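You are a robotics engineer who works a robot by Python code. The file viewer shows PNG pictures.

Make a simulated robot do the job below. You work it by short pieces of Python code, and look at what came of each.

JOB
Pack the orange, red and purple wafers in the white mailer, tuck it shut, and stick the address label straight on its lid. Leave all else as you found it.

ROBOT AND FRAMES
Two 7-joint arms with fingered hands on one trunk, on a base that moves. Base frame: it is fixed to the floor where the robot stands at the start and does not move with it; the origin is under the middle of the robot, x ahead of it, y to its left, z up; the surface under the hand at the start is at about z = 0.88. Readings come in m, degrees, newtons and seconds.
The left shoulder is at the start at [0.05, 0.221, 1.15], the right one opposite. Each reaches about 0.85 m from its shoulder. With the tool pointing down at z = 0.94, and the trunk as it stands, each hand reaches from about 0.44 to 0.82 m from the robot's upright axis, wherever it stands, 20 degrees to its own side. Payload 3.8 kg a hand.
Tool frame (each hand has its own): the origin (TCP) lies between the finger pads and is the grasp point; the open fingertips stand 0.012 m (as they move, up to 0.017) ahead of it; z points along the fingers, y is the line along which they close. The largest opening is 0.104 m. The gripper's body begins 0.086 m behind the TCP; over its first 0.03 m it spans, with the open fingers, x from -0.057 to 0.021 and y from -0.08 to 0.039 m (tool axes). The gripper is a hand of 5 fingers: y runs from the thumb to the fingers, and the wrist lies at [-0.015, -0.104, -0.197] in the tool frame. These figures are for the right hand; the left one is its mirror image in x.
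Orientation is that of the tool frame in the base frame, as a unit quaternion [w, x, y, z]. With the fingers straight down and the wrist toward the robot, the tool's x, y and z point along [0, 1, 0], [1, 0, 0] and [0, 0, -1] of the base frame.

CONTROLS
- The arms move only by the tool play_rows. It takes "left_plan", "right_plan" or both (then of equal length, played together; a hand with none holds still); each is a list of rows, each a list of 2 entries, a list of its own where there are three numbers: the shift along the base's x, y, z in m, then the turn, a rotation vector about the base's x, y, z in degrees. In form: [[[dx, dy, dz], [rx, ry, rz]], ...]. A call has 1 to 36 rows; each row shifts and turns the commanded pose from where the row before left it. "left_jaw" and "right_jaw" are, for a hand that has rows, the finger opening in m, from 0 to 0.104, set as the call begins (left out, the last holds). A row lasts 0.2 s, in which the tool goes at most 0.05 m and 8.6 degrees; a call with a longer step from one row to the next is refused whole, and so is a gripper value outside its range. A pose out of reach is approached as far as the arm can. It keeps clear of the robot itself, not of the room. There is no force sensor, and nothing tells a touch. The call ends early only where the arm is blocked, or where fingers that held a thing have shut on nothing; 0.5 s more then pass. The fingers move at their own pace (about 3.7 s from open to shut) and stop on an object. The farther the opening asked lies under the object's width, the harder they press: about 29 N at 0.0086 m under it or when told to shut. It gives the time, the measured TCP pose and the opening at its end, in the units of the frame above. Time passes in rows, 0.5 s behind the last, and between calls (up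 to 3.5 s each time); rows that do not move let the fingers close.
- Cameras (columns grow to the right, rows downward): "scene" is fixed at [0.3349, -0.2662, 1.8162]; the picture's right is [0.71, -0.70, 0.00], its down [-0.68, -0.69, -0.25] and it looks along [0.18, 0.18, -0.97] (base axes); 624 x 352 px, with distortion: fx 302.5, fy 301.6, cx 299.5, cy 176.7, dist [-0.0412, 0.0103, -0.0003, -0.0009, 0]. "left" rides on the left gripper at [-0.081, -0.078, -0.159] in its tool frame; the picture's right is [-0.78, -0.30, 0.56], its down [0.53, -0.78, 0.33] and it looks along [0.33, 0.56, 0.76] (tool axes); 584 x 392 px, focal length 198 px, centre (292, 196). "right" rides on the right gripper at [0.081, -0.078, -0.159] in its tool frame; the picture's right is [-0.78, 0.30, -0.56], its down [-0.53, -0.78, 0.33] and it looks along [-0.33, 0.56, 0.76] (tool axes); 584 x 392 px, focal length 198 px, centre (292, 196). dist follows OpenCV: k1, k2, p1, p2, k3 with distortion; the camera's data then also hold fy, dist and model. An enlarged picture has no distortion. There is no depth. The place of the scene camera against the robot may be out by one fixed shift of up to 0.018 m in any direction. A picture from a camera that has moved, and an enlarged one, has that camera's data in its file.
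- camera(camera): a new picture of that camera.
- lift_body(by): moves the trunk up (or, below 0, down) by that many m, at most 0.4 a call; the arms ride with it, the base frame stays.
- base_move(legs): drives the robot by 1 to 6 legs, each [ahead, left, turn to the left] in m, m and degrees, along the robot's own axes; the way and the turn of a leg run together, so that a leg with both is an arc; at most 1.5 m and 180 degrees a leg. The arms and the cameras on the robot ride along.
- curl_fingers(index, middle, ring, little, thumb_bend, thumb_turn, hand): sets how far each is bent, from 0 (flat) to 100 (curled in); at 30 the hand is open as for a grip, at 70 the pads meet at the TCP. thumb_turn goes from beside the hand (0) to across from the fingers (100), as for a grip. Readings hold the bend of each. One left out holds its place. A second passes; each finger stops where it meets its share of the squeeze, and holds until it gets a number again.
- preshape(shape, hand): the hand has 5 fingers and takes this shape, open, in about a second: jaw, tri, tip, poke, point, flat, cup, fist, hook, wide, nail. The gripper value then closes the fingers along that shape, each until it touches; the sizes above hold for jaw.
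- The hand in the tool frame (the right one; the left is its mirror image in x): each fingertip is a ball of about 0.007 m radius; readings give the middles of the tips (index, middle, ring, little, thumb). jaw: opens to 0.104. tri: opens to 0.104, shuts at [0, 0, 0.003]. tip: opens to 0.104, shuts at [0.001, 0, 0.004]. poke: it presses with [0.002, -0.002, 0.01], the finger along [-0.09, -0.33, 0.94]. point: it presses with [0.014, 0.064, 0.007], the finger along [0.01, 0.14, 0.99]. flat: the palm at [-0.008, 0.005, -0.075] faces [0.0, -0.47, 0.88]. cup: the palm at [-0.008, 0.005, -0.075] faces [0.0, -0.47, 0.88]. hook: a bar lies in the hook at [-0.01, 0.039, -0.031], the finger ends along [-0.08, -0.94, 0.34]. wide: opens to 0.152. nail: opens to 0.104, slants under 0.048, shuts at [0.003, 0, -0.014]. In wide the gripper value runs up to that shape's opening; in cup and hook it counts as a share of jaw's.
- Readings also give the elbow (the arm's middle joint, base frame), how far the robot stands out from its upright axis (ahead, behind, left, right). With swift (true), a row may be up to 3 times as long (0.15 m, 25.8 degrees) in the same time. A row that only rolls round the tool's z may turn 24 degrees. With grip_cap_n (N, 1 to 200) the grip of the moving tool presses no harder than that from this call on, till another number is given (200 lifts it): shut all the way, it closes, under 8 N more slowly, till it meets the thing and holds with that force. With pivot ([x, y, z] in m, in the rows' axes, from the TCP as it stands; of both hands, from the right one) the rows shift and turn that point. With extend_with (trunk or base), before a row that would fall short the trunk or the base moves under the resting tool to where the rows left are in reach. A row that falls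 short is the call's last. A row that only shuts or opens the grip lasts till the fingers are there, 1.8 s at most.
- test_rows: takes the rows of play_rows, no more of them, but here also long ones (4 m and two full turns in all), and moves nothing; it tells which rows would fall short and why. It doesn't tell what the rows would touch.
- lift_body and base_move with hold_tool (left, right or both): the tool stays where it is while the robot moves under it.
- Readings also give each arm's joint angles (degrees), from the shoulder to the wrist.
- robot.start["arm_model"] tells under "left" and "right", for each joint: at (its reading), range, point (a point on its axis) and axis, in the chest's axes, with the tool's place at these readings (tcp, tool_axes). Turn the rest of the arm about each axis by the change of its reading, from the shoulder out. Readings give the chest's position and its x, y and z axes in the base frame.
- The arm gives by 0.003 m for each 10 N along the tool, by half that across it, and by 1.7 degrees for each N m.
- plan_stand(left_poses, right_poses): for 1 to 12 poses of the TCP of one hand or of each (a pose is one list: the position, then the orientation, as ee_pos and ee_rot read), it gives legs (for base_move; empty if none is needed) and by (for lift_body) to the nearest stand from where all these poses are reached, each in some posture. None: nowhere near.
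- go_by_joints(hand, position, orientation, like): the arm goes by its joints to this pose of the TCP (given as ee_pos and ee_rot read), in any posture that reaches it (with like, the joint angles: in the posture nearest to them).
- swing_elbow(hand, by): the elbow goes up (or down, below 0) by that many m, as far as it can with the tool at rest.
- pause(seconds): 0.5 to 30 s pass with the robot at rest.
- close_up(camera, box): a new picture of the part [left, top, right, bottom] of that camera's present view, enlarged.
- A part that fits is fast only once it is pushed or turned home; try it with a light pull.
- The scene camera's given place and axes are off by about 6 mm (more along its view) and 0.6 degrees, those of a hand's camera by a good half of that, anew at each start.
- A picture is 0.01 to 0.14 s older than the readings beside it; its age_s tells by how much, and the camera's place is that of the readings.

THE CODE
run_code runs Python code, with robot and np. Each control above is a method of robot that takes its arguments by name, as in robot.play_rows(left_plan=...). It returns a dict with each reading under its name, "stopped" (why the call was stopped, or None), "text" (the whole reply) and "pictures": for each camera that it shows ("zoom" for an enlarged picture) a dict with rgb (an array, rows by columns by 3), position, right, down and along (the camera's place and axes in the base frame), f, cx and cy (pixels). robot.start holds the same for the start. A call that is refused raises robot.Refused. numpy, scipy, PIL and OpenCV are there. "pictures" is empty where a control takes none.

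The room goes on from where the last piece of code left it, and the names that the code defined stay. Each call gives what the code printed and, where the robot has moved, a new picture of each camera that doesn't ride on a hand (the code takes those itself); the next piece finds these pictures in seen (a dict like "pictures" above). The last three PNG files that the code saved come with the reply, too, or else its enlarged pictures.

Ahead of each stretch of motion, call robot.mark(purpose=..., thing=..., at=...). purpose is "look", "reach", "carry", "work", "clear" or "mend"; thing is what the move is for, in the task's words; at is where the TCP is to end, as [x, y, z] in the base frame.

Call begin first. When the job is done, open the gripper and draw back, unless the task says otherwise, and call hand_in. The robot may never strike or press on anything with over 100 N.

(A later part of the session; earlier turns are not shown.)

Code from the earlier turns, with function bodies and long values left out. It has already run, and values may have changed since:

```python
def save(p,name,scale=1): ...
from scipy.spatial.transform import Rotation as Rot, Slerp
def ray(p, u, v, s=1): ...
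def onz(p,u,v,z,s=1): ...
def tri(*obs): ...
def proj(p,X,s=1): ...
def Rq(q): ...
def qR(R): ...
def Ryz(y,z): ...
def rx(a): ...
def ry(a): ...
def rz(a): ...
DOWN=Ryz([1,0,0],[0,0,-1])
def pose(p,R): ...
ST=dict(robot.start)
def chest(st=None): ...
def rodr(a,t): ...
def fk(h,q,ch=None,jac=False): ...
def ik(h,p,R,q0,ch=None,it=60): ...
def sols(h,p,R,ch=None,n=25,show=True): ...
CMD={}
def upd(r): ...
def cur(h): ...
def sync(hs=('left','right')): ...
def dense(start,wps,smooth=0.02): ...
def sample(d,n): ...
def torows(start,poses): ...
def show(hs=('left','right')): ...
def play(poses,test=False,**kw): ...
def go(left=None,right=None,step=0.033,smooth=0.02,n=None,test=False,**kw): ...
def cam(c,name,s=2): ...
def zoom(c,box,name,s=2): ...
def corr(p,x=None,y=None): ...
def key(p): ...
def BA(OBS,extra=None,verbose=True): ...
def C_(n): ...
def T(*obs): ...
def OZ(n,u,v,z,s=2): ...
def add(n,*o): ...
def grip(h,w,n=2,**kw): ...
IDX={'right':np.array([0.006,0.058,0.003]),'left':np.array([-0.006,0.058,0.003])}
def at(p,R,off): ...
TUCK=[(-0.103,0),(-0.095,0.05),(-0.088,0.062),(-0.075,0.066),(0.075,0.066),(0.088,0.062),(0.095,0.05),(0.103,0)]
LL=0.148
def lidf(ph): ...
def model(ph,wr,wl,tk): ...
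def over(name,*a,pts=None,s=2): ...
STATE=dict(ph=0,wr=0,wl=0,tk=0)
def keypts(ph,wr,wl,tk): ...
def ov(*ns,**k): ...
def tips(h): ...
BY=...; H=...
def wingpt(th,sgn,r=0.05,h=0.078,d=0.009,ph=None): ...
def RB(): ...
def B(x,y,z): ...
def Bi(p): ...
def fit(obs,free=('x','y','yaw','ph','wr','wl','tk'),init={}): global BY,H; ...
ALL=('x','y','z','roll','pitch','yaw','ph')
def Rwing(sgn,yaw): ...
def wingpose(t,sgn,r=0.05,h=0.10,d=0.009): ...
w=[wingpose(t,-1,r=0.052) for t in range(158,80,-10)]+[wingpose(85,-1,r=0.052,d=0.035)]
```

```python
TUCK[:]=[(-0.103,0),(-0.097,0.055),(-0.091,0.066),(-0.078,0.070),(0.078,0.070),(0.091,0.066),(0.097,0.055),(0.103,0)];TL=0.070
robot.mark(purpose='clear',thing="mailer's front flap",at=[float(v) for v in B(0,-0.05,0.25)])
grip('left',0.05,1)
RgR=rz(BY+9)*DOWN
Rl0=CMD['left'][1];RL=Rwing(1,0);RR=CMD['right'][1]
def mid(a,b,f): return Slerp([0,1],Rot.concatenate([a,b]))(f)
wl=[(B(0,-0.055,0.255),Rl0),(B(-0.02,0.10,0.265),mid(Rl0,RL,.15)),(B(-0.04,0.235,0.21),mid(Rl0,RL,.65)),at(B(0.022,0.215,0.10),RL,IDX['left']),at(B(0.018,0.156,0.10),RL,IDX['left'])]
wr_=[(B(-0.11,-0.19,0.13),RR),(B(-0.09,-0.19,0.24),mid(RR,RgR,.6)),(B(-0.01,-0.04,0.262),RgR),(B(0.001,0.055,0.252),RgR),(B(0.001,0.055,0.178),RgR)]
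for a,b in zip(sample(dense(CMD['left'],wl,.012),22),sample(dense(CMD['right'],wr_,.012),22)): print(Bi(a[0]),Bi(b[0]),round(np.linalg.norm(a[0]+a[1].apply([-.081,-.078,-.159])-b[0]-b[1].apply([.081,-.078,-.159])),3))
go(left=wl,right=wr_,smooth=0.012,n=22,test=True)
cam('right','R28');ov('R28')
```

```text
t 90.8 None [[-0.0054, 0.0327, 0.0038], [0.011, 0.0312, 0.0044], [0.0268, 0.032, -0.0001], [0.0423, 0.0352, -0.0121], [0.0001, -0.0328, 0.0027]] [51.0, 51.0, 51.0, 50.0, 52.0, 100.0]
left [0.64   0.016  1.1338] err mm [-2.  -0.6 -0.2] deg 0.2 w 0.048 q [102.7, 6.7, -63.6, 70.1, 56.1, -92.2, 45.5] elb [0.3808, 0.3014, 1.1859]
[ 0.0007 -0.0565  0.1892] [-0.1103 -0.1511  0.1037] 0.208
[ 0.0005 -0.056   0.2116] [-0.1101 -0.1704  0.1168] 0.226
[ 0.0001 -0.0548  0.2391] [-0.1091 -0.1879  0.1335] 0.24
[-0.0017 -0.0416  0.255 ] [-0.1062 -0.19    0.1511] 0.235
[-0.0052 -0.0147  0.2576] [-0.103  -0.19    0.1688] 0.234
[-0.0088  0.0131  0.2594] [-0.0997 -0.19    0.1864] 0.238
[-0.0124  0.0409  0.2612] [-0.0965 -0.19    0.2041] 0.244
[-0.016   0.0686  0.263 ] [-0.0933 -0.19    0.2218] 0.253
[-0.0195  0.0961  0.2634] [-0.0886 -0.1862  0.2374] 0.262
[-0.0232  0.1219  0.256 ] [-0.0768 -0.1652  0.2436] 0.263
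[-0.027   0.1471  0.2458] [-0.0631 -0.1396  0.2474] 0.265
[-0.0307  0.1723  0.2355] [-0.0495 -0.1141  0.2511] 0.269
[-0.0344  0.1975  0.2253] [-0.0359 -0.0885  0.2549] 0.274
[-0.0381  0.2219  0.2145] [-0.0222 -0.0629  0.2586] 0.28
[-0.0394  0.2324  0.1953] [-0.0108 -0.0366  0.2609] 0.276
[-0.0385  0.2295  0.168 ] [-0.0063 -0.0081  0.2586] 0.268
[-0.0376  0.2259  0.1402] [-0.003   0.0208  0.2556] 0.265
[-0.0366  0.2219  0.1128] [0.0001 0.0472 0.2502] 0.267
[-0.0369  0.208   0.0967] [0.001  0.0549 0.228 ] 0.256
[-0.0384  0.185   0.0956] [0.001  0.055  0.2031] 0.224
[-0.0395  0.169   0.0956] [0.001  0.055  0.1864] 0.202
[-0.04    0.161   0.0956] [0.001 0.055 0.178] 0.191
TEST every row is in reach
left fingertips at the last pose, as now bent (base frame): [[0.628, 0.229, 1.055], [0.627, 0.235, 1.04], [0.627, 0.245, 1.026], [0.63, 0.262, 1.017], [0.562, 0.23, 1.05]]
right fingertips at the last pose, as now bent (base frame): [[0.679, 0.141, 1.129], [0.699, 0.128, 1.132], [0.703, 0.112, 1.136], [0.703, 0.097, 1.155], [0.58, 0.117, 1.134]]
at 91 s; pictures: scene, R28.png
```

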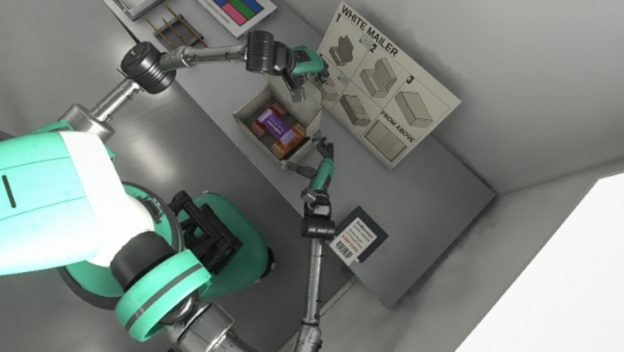

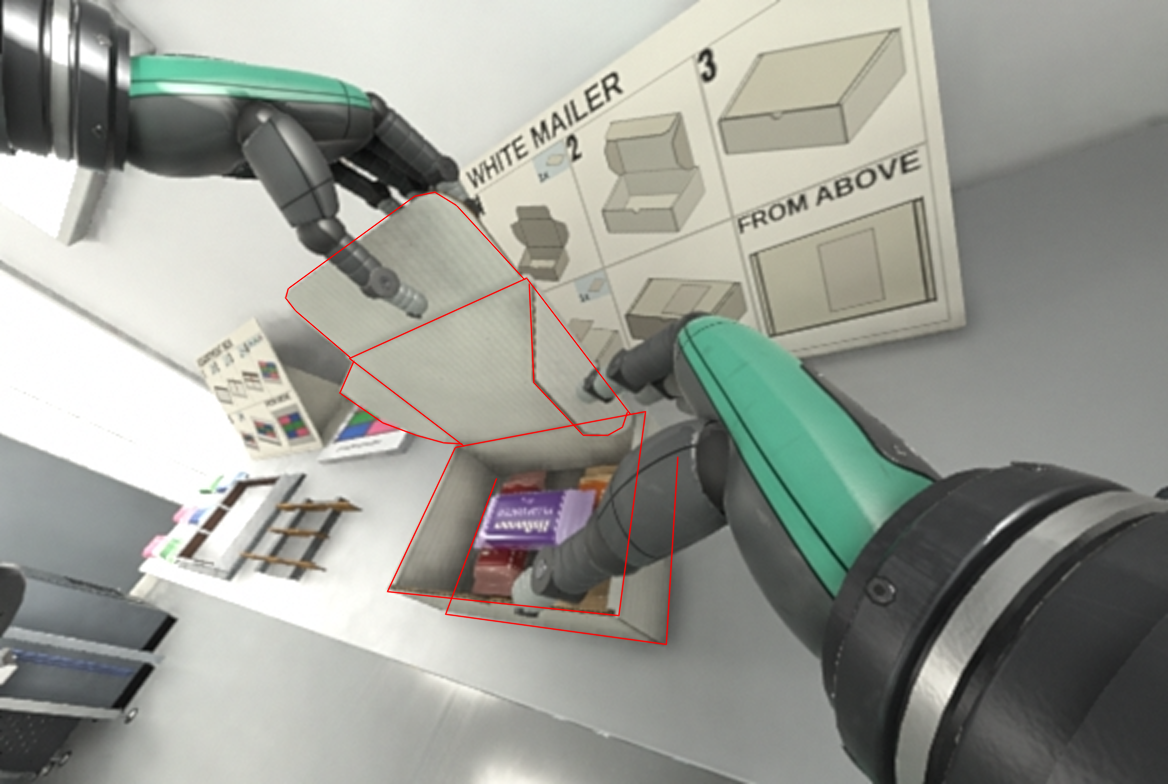

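```python
robot.mark(purpose='reach',thing="mailer's left wing and front flap",at=[float(v) for v in wr_[-1][0]])
r=go(left=wl,right=wr_,smooth=0.012,n=22,left_jaw=0.104,right_jaw=0.05)
cam('left','L29');cam('right','R29');zoom('scene',[180,0,360,175],'S29');ov('L29','R29','S29')
```

```text
t 96.4 stopped None
left [0.5949 0.2334 1.053 ] err mm [-1.   0.1  1.4] deg 0.1 w 0.0966 q [35.8, 58.3, -19.5, 107.1, 99.9, -42.7, 42.5] elb [0.1924, 0.5344, 1.0189]
right [0.6383 0.1287 1.1367] err mm [-1.1  0.4  2.7] deg 0.3 w 0.0501 q [115.5, 9.6, -82.8, 69.4, 74.4, -81.8, 50.2] elb [0.3694, -0.172, 1.2418]
at 97 s; pictures: scene, L29.png, R29.png, S29.png
```

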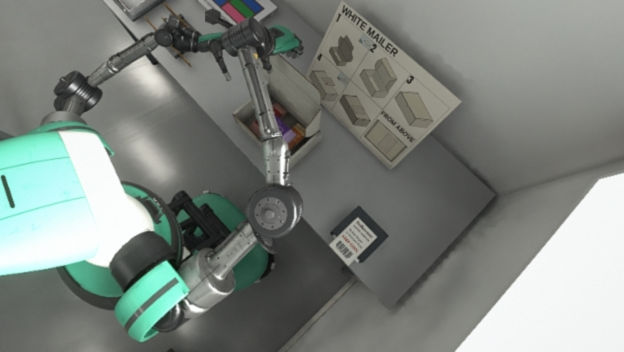

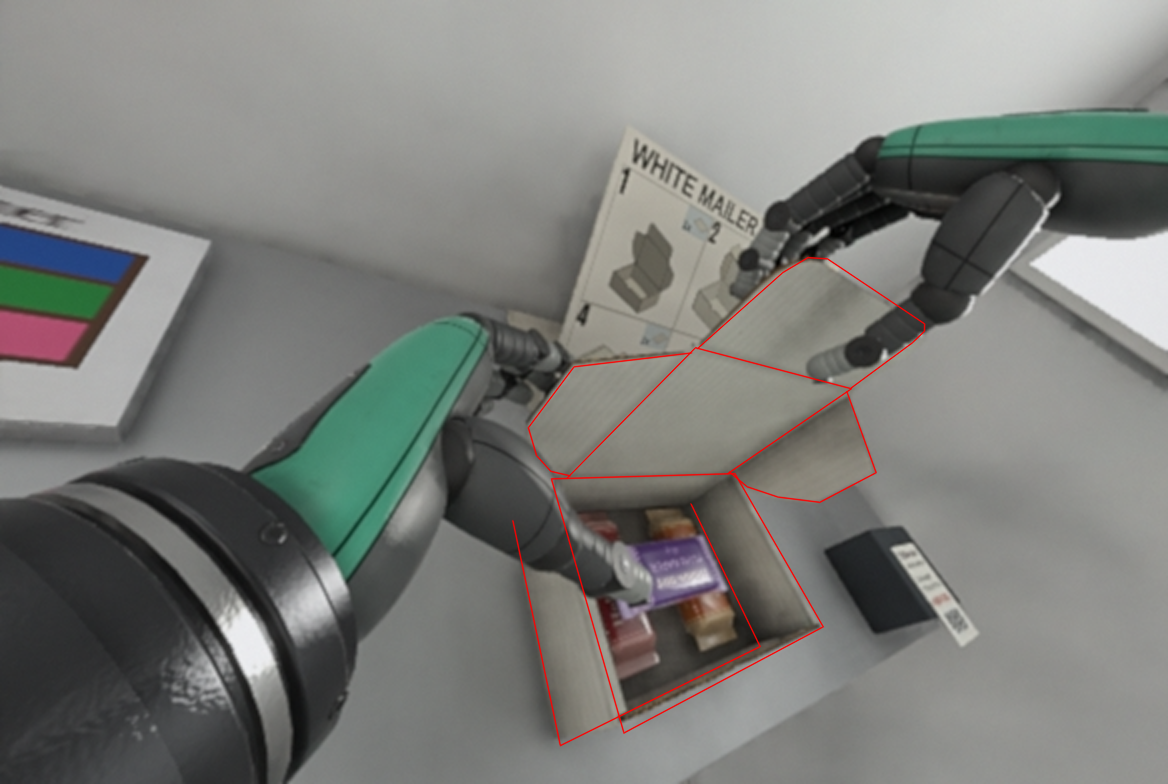

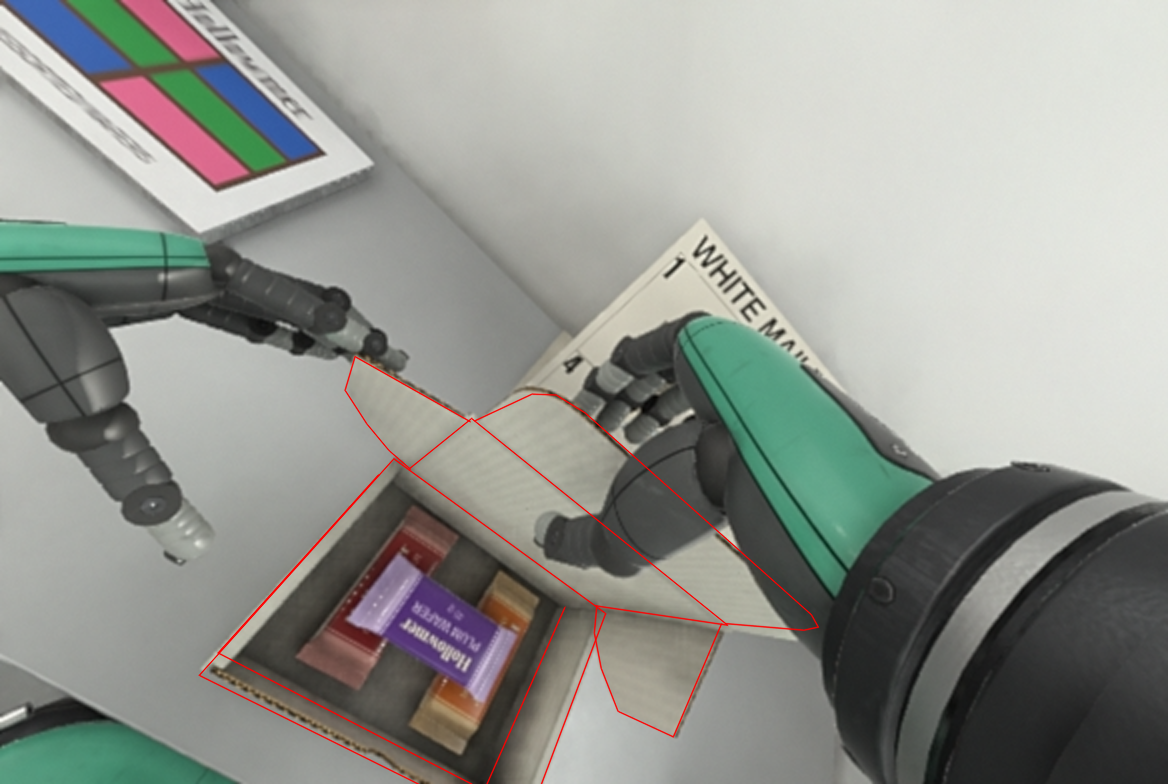

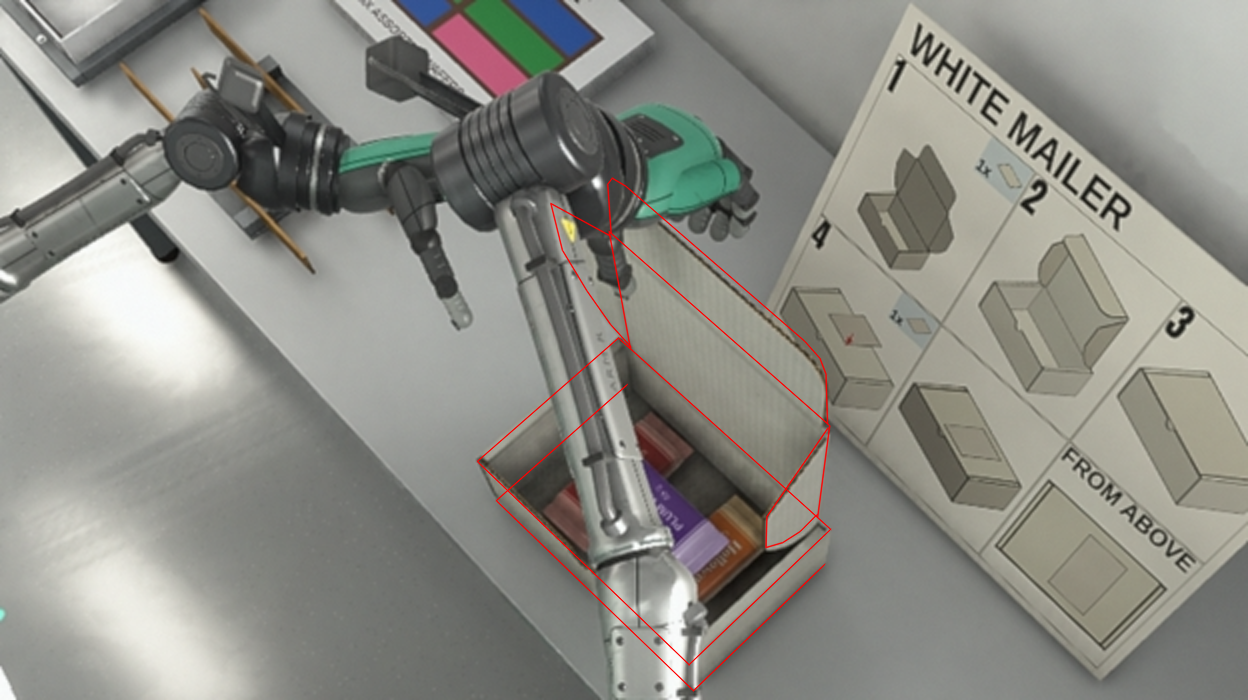

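```python
grip('right',0.0,2,grip_cap_n=28)
w=[wingpose(t,1,r=0.05,h=0.104) for t in range(0,81,10)]
robot.mark(purpose='work',thing="mailer's left wing",at=[float(v) for v in wingpose(170,1)[0]])
r=go(left=w,step=0.012,smooth=0.002);print(ST['left_bend'])
STATE['wl']=75
cam('left','L30');cam('right','R30');zoom('scene',[180,0,360,175],'S30');ov('L30','R30','S30')
```

```text
t 99.0 None [[0.0064, 0.0062, 0.0056], [-0.0097, 0.0045, 0.0029], [-0.0276, 0.0025, 0.0011], [-0.0427, 0.0014, -0.0112], [0.0013, -0.0072, 0.0017]] [68.0, 71.0, 71.0, 72.0, 70.0, 100.0]
right [0.6386 0.1288 1.1362] err mm [-0.8  0.5  2.2] deg 0.3 w 0.0001 q [115.5, 9.6, -82.8, 69.4, 74.3, -81.8, 50.3] elb [0.3689, -0.171, 1.2423]
t 101.6 stopped None
left [0.5298 0.1947 1.0568] err mm [-0.7  1.4  1.4] deg 0.3 w 0.0977 q [23.6, 70.8, -15.9, 127.6, 83.3, -29.2, 68.2] elb [0.1439, 0.5648, 1.0572]
[30.0, 30.0, 30.0, 30.0, 34.0, 97.0]
at 103 s; pictures: scene, L30.png, R30.png, S30.png
```

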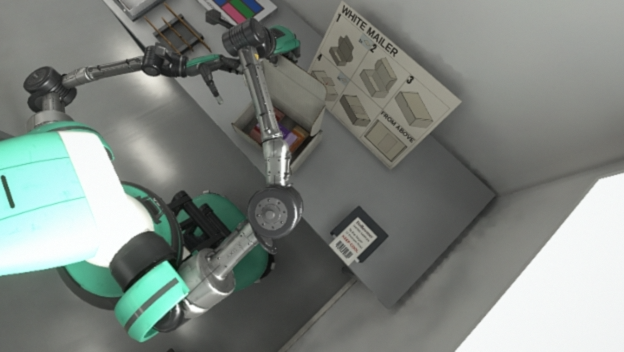

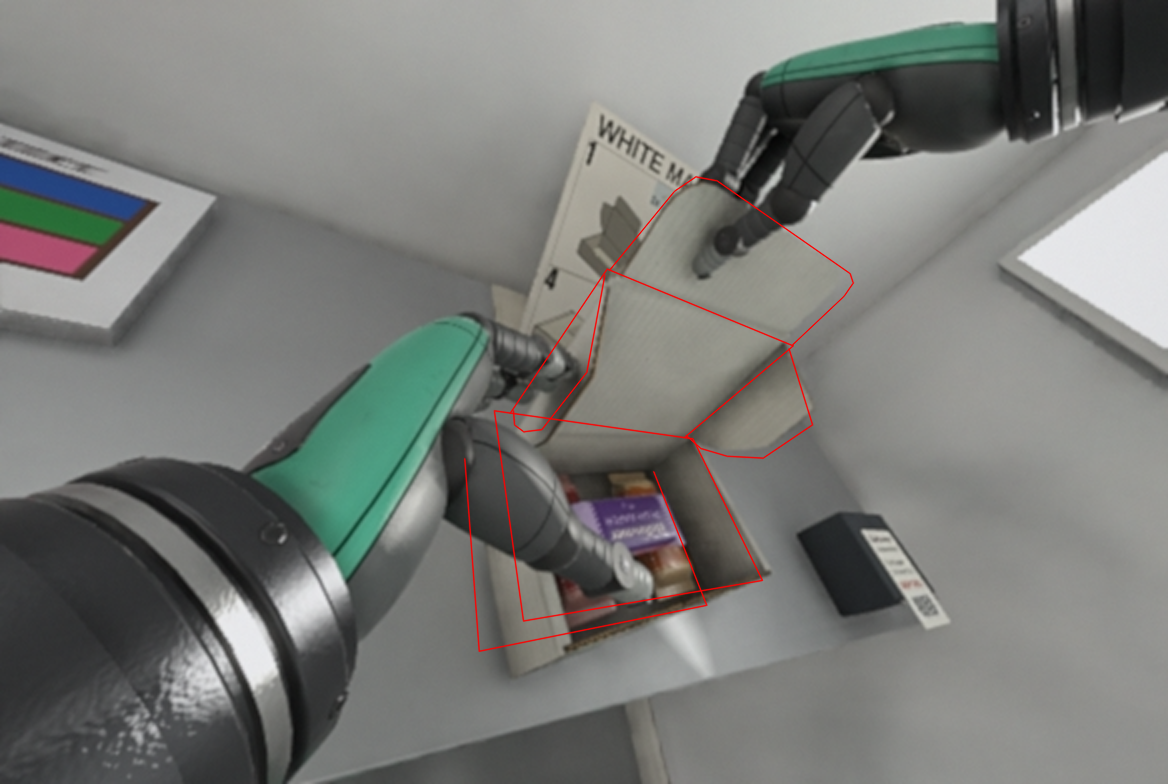

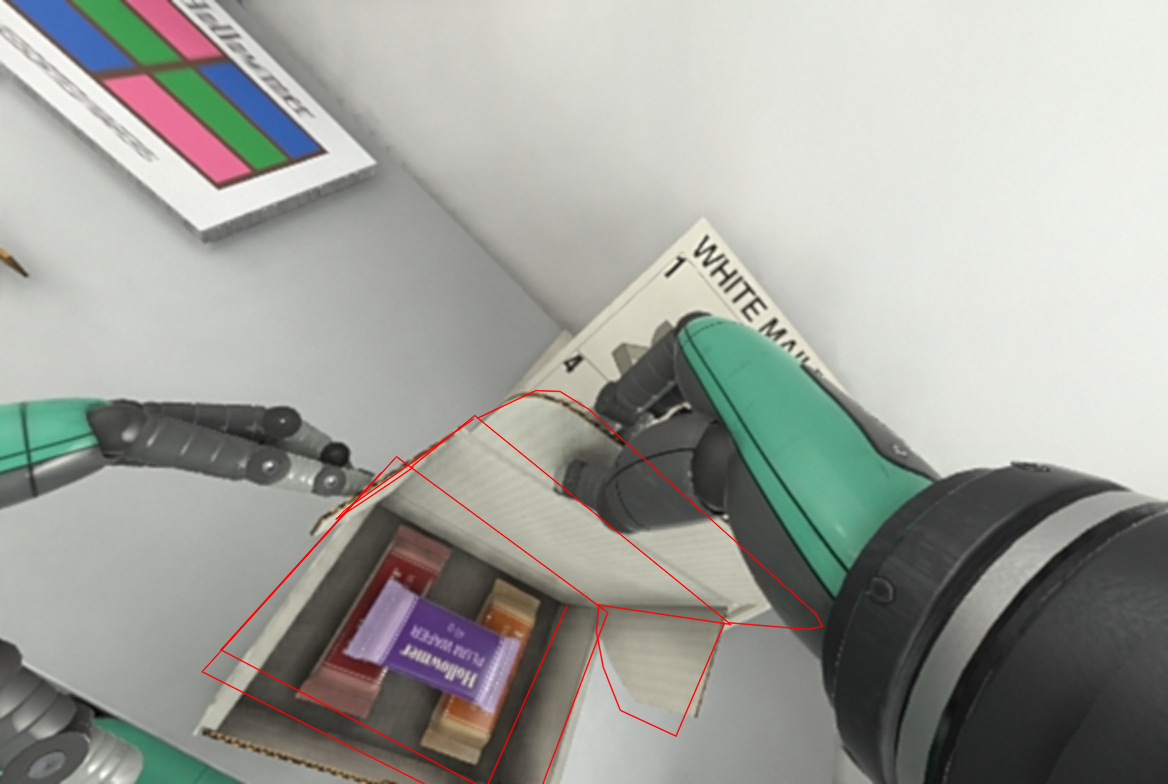

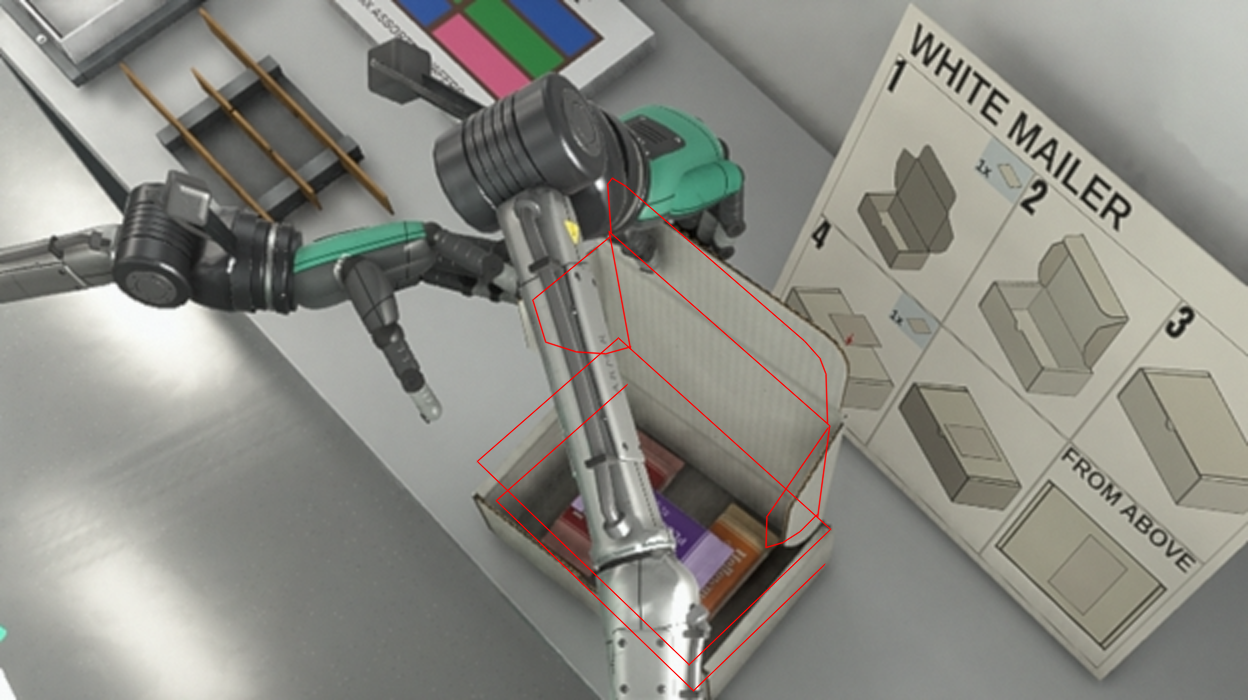

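```python
Hs,BYs=H.copy(),BY
fit([('FLt','R30',194,733),('lidL','R30',472,425),('lidR','R30',731,610),('wLt','R30',325,515),('wRt','R30',696,717),('lidL','L30',612,272),('lidR','L30',786,336),('wLt','L30',592,375),('FRt','L30',771,573),('FLb','L30',514,676),('FLt','S30',472,497),('lidR','S30',843,416),('BRt','S30',832,525)],free=ALL+('wl','wr'))
print([Bi(t) for t in tips('left')])
w=[wingpose(t,1,r=0.048,h=0.104) for t in range(75,126,10)]
r=go(left=w,step=0.014,smooth=0.002);print(ST['left_bend'])
STATE['wl']=125
cam('left','L31');cam('right','R31');zoom('scene',[180,0,360,175],'S31');ov('L31','R31','S31')
```

```text
{'x': 630.7, 'y': 71.9, 'z': 956.5, 'roll': 0.6, 'pitch': 0.6, 'yaw': 7.4, 'ph': -3.7, 'wr': 81.8, 'wl': 63.3, 'tk': 0.0} [0.4 2.3 5.4 1.7 1.1 1.9 0.7 0.9 0.6 3.7 4.2 2.6 2.2]
[array([-0.0274,  0.1284,  0.1031]), array([-0.0262,  0.1341,  0.0865]), array([-0.0255,  0.1425,  0.0734]), array([-0.0268,  0.1674,  0.0651]), array([-0.1448,  0.1367,  0.0961])]
t 105.3 stopped None
left [0.5301 0.1268 1.0609] err mm [-0.3  1.2  0.9] deg 0.4 w 0.0981 q [29.7, 43.7, -28.2, 141.6, 16.8, -64.1, 115.1] elb [0.1969, 0.4838, 0.9559]
[29.0, 30.0, 30.0, 30.0, 34.0, 97.0]
at 105 s; pictures: scene, L31.png, R31.png, S31.png
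```

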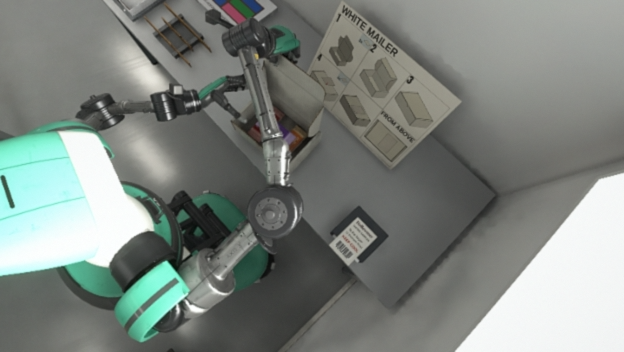

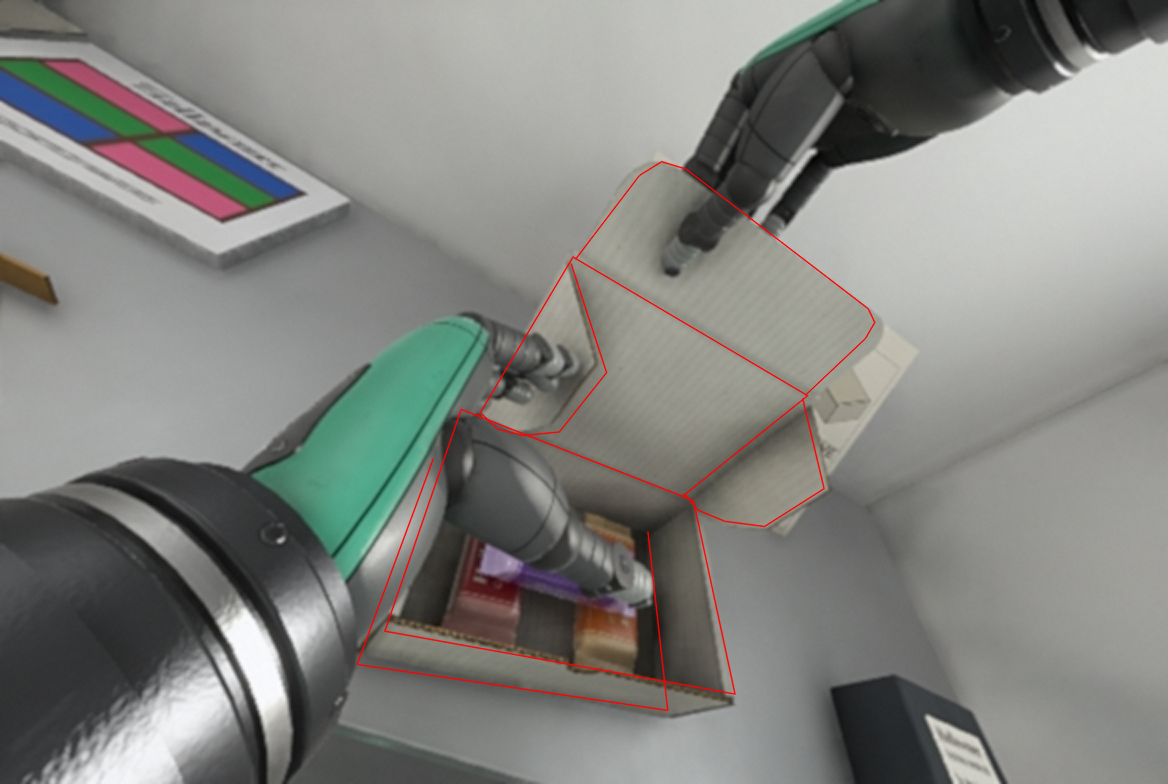

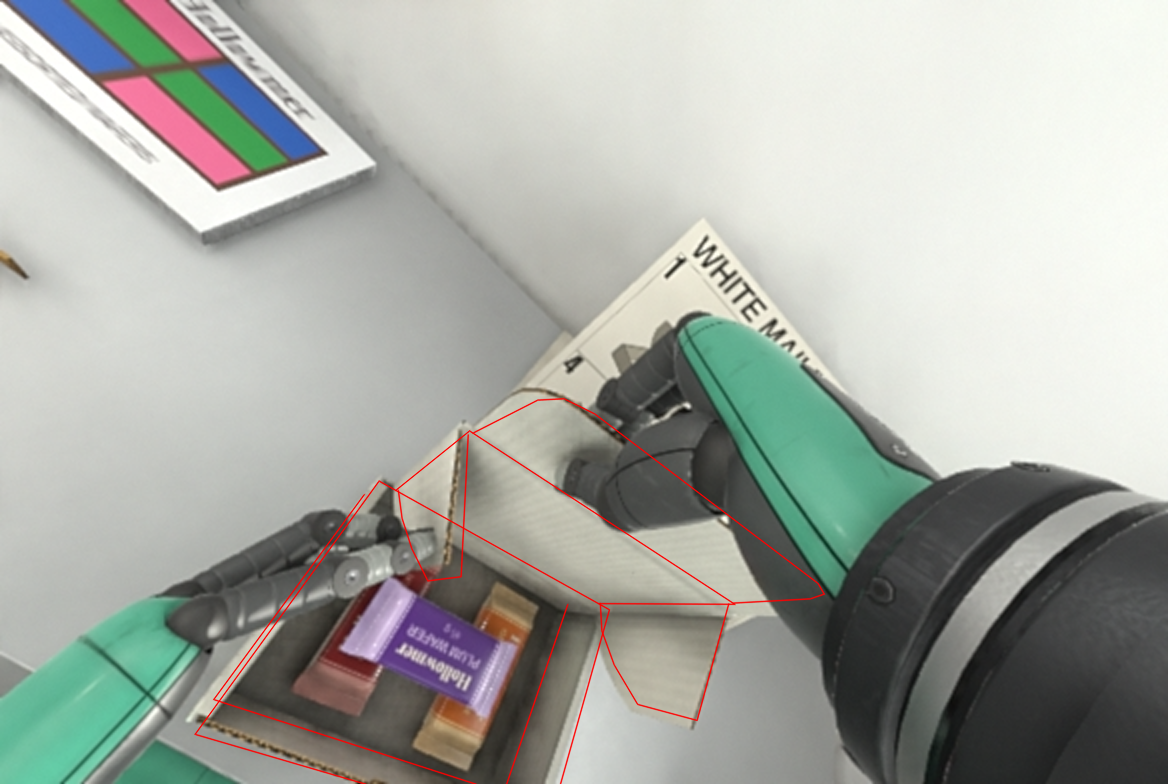

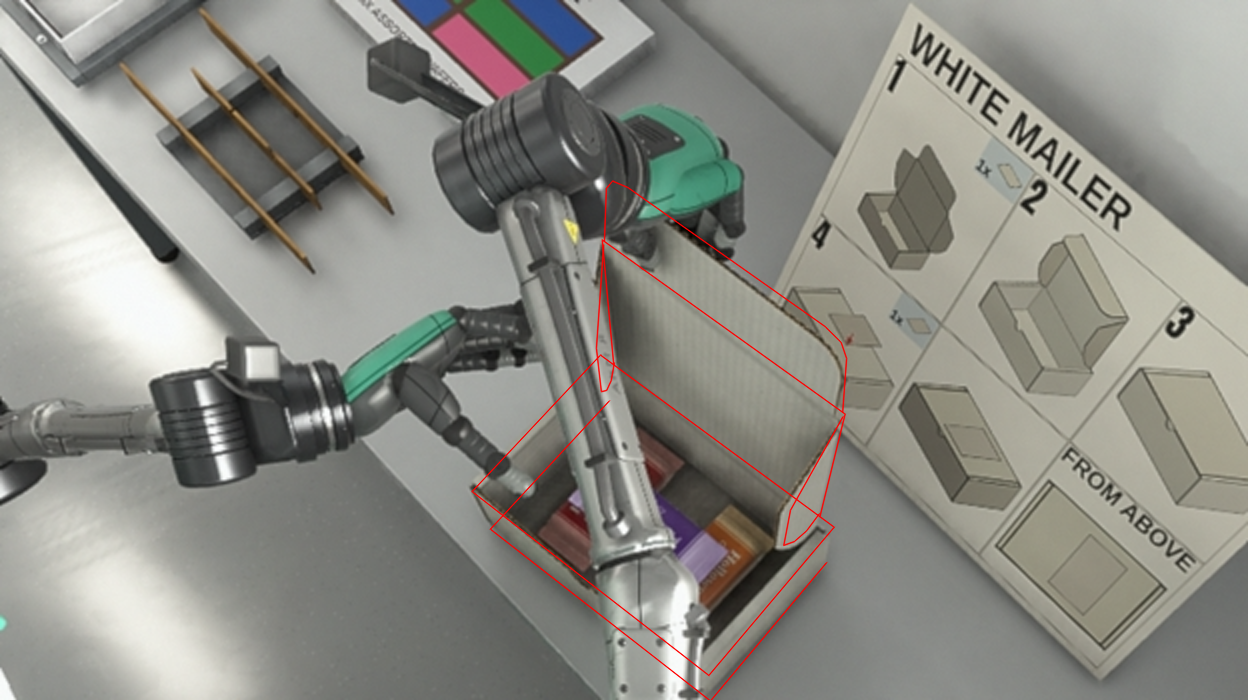

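```python
fit([('FLt','R31',187,720),('lidL','R31',464,421),('lidR','R31',729,622),('wLt','R31',446,564),('wRt','R31',693,728),('lidL','L31',572,257),('lidR','L31',812,399),('wLt','L31',596,360),('FRt','L31',734,702),('FRb','L31',671,717),('FLt','S31',472,486),('lidR','S31',836,423),('BRt','S31',828,532)],free=('x','y','yaw','ph','wl','wr'))
w=[wingpose(t,1,r=0.05,h=0.104) for t in (135,145,155,165,177)]
r=go(left=w,step=0.012,smooth=0.002);print(ST['left_bend'])
STATE['wl']=172
cam('left','L32');cam('right','R32');zoom('scene',[180,0,360,175],'S32');ov('L32','R32','S32')
```

```text
{'x': 629.9, 'y': 72.0, 'z': 956.0, 'roll': 0.0, 'pitch': 0.0, 'yaw': 5.1, 'ph': -3.9, 'wr': 80.4, 'wl': 119.9, 'tk': 0.0} [1.7 2.3 6.9 3.9 1.3 2.7 0.2 5.7 3.8 7.  1.3 3.6 0.3]
t 107.3 stopped None
left [0.5714 0.0939 1.0564] err mm [-1.6  1.5  0.3] deg 0.5 w 0.0986 q [38.5, 28.1, -40.0, 132.4, -2.5, -76.7, 119.9] elb [0.2466, 0.4129, 0.9333]
[28.0, 30.0, 30.0, 30.0, 34.0, 97.0]
at 107 s; pictures: scene, L32.png, R32.png, S32.png
```

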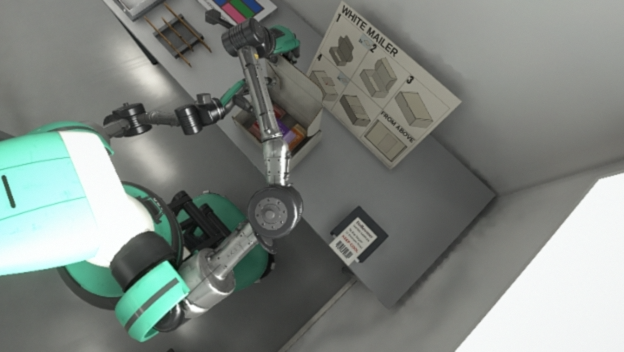

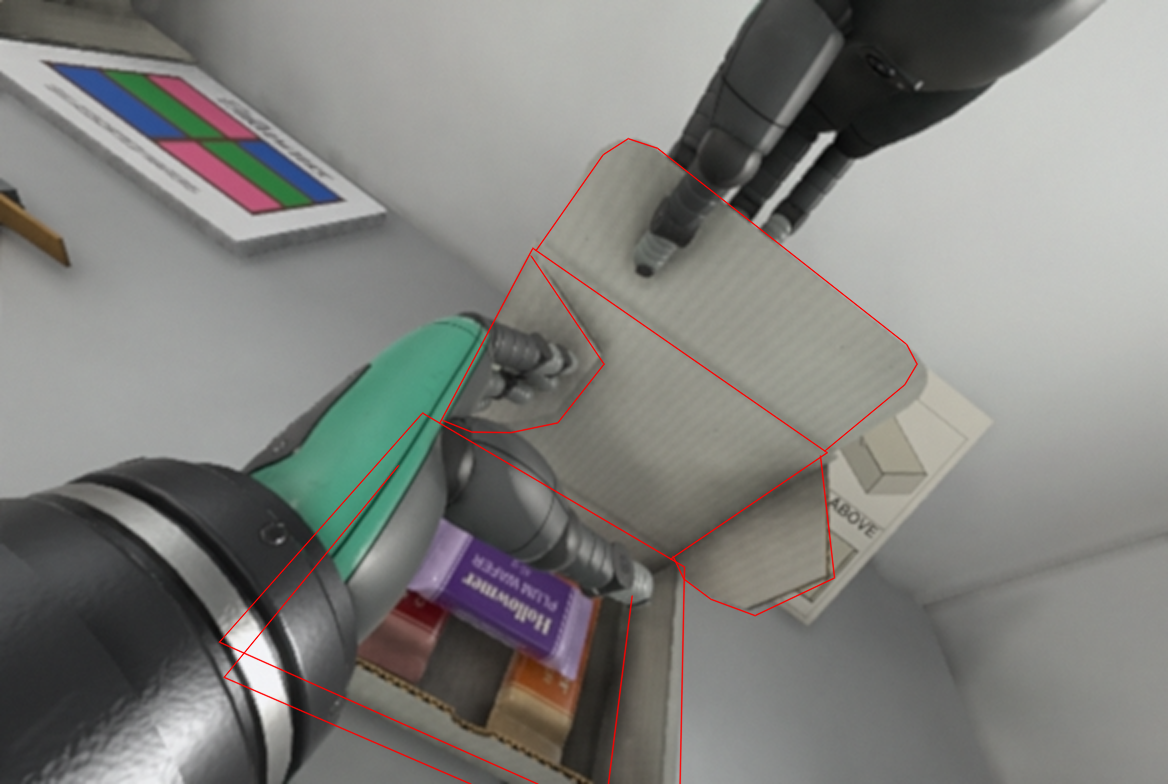

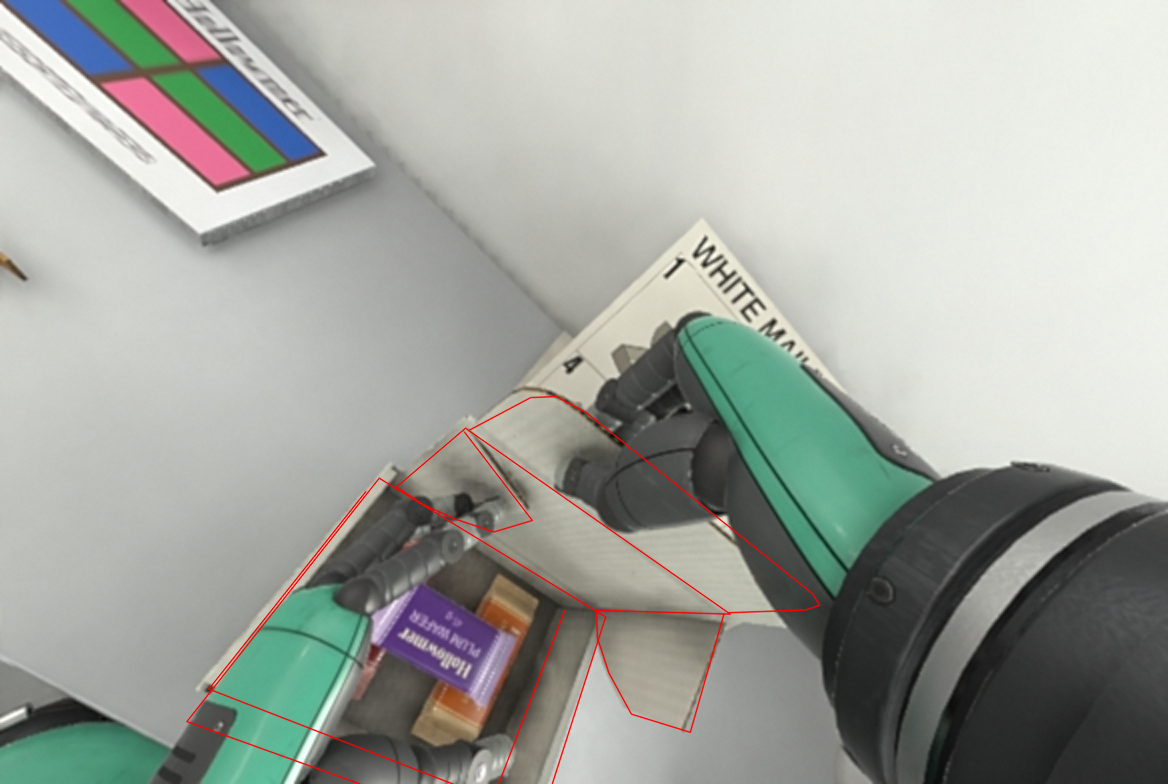

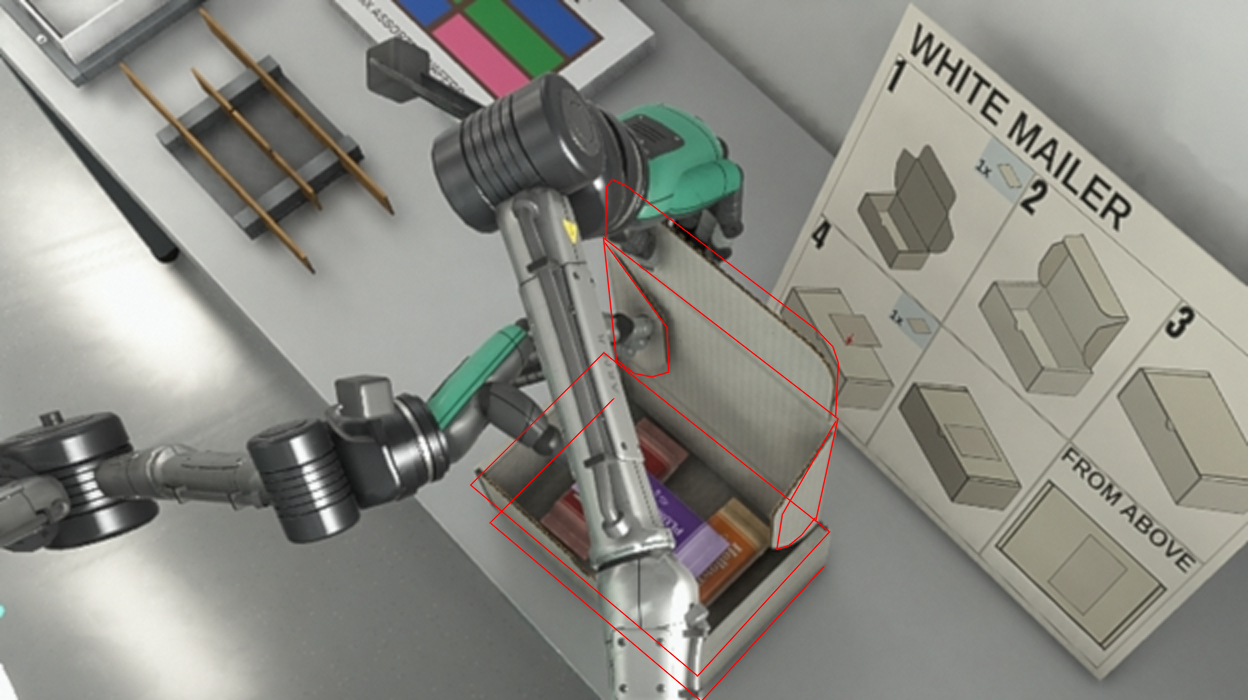

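```python
fit([('FLt','R32',196,688),('lidL','R32',469,416),('BLt','R32',386,464),('wRt','R32',685,731),('lidL','L32',530,248),('lidR','L32',828,457),('wLt','L32',600,356),('wRt','L32',828,577),('FLt','S32',474,472),('lidR','S32',833,425),('BRt','S32',827,528)],free=('x','y','yaw','ph','wl','wr'))
def Rside(sgn,yaw,tilt): return rz(BY+sgn*yaw)*Ryz([1,0,0],[0,-sgn*np.cos(np.radians(tilt)),-np.sin(np.radians(tilt))])
Rbr=Rside(1,42,10)
u,n=lidf(STATE['ph'])
w=[wingpose(155,1,r=0.053,h=0.104),wingpose(135,1,r=0.058,h=0.104),at(B(-0.062,0.035,0.105),Rside(1,33,18),IDX['left']),at(B(-0.04,-0.003,0.108),Rbr,IDX['left']),at(B(*(0.108*u-0.012*n+[0,-0.005,0])),Rbr,IDX['left'])]
out=[at(B(-0.04,0.0,0.08),Rside(1,30,10),IDX['left']),at(B(-0.085,0.03,0.07),Rside(1,10,15),IDX['left']),at(B(-0.085,0.10,0.07),Rside(1,-5,20),IDX['left']),at(B(-0.085,0.17,0.07),Rside(1,-10,20),IDX['left'])]
go(left=w+out,step=0.02,smooth=0.004,test=True)
robot.mark(purpose='reach',thing="mailer's lid",at=[float(v) for v in w[-1][0]])
r=go(left=w,step=0.018,smooth=0.004)
STATE['wl']=86
cam('left','L33');cam('right','R33');zoom('scene',[180,0,360,175],'S33');ov('L33','R33','S33')
```

```text
{'x': 636.7, 'y': 74.3, 'z': 956.0, 'roll': 0.0, 'pitch': 0.0, 'yaw': 2.9, 'ph': -1.8, 'wr': 78.5, 'wl': 172.8, 'tk': 0.0} [1.4 0.5 0.9 1.  4.5 2.3 1.9 1.6 2.3 3.7 1.3]
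TEST every row is in reach
left fingertips at the last pose, as now bent (base frame): [[0.545, 0.241, 1.026], [0.544, 0.245, 1.01], [0.545, 0.253, 0.996], [0.546, 0.278, 0.987], [0.426, 0.259, 1.021]]
t 110.2 stopped None
left [0.5838 0.0318 1.0588] err mm [-0.6  1.1 -0.1] deg 0.3 w 0.0986 q [36.3, 15.0, -48.0, 123.2, -25.3, -70.9, 131.4] elb [0.2447, 0.3454, 0.9067]
at 110 s; pictures: scene, L33.png, R33.png, S33.png
```

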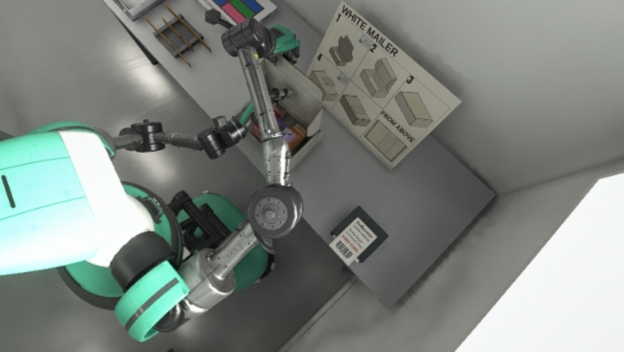

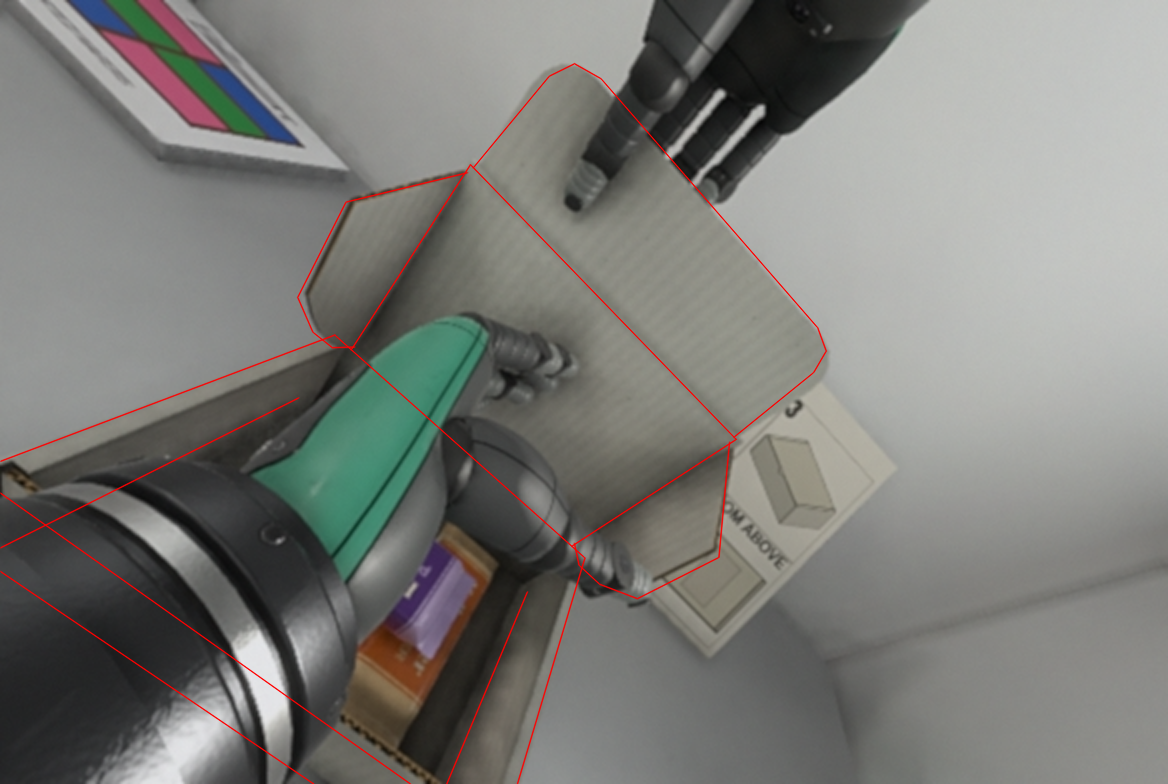

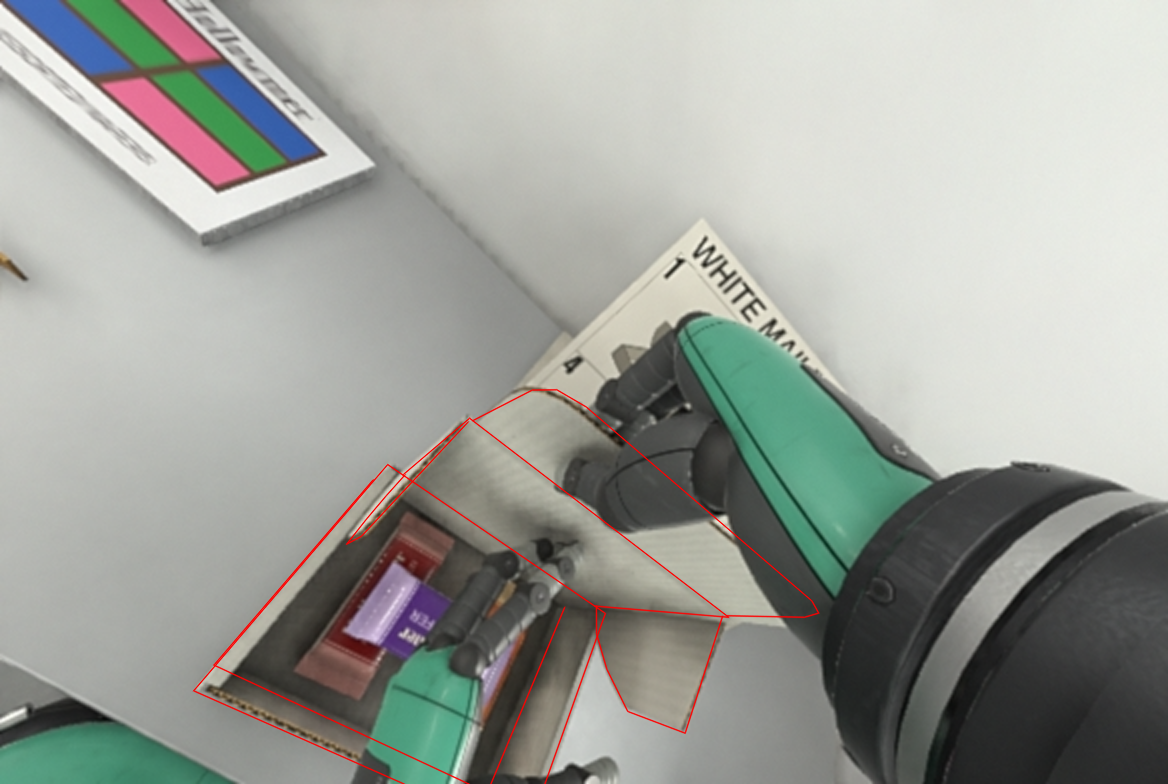

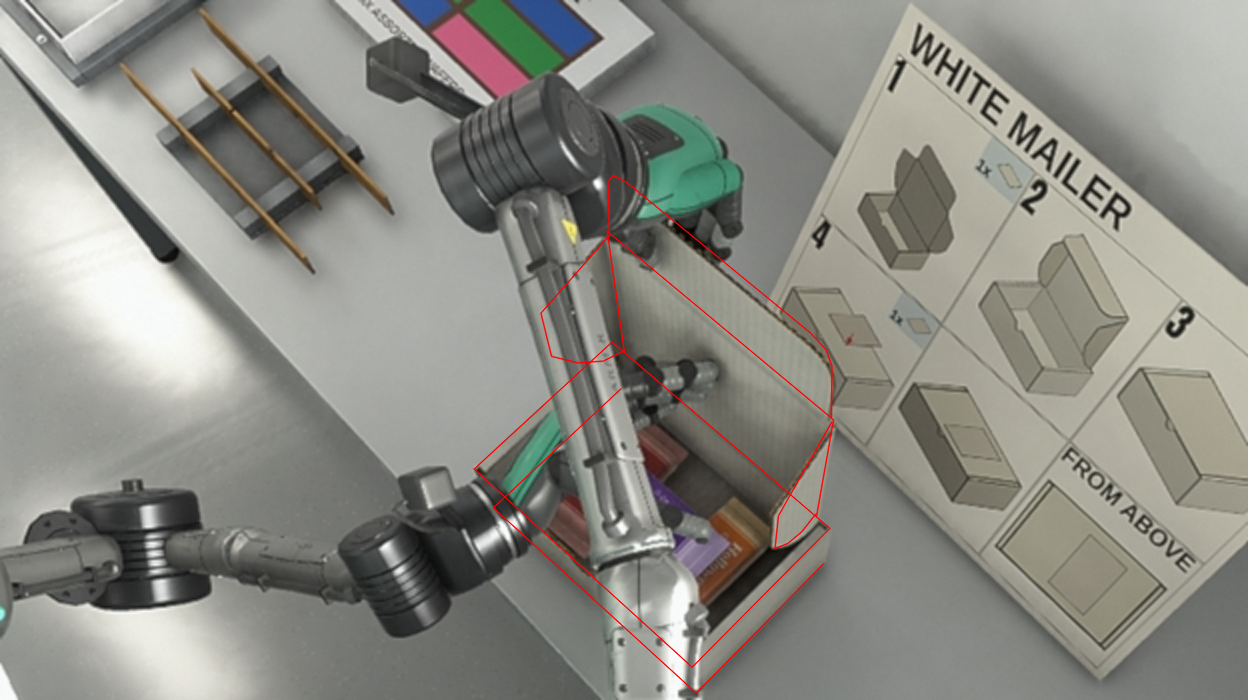

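```python
TH=np.array([0.0,-0.033,0.003])
def tuckpt(ph,tk,r,d=0.010,y=-0.005):
    u,n=lidf(ph);a,m=lidf(ph+tk);return B(*(LL*u+r*a+d*m+[0,y,0]))
RT=rz(BY)*DOWN;ph0=STATE['ph']
robot.mark(purpose='reach',thing="mailer's front flap",at=[float(v) for v in at(tuckpt(ph0,0,0.060,0.018),RT,TH)[0]])
grip('right',0.05,1)
w=[(B(0.005,0.05,0.245),CMD['right'][1]),at(tuckpt(ph0,0,0.095,0.022),RT,TH),at(tuckpt(ph0,0,0.060,0.02),RT,TH)]
r=go(right=w,smooth=0.007,step=0.025)
cam('left','L34');cam('right','R34');ov('L34','R34',pts=tips('right'));print([Bi(t) for t in tips('right')],[Bi(t) for t in tips('left')])
```

```text
t 111.9 None [[0.0046, 0.0323, 0.0039], [-0.0106, 0.0318, 0.0043], [-0.0283, 0.0321, 0.0007], [-0.0419, 0.0345, -0.012], [0.0, -0.033, 0.0028]] [50.0, 51.0, 51.0, 51.0, 51.0, 100.0]
right [0.6396 0.1275 1.1359] err mm [ 0.2 -0.8  1.9] deg 0.1 w 0.0488 q [115.6, 9.6, -82.8, 69.3, 74.4, -81.8, 50.2] elb [0.3697, -0.1703, 1.2407]
t 114.4 stopped None
right [0.6968 0.0728 1.1685] err mm [0.6 0.5 2.2] deg 0.1 w 0.049 q [117.6, 7.1, -82.4, 52.3, 74.5, -82.5, 42.4] elb [0.3656, -0.1588, 1.2544]
[array([0.0923, 0.0001, 0.2086]), array([ 0.0918, -0.0151,  0.2081]), array([ 0.0921, -0.0328,  0.2117]), array([ 0.0945, -0.0464,  0.2244]), array([ 0.027 , -0.0045,  0.2097])] [array([-0.0092, -0.003 ,  0.1077]), array([-0.0104, -0.0016,  0.0903]), array([-0.0142,  0.0027,  0.0758]), array([-0.0312,  0.018 ,  0.0628]), array([-0.0987, -0.0804,  0.1025])]
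at 114 s; pictures: scene, L34.png, R34.png
```

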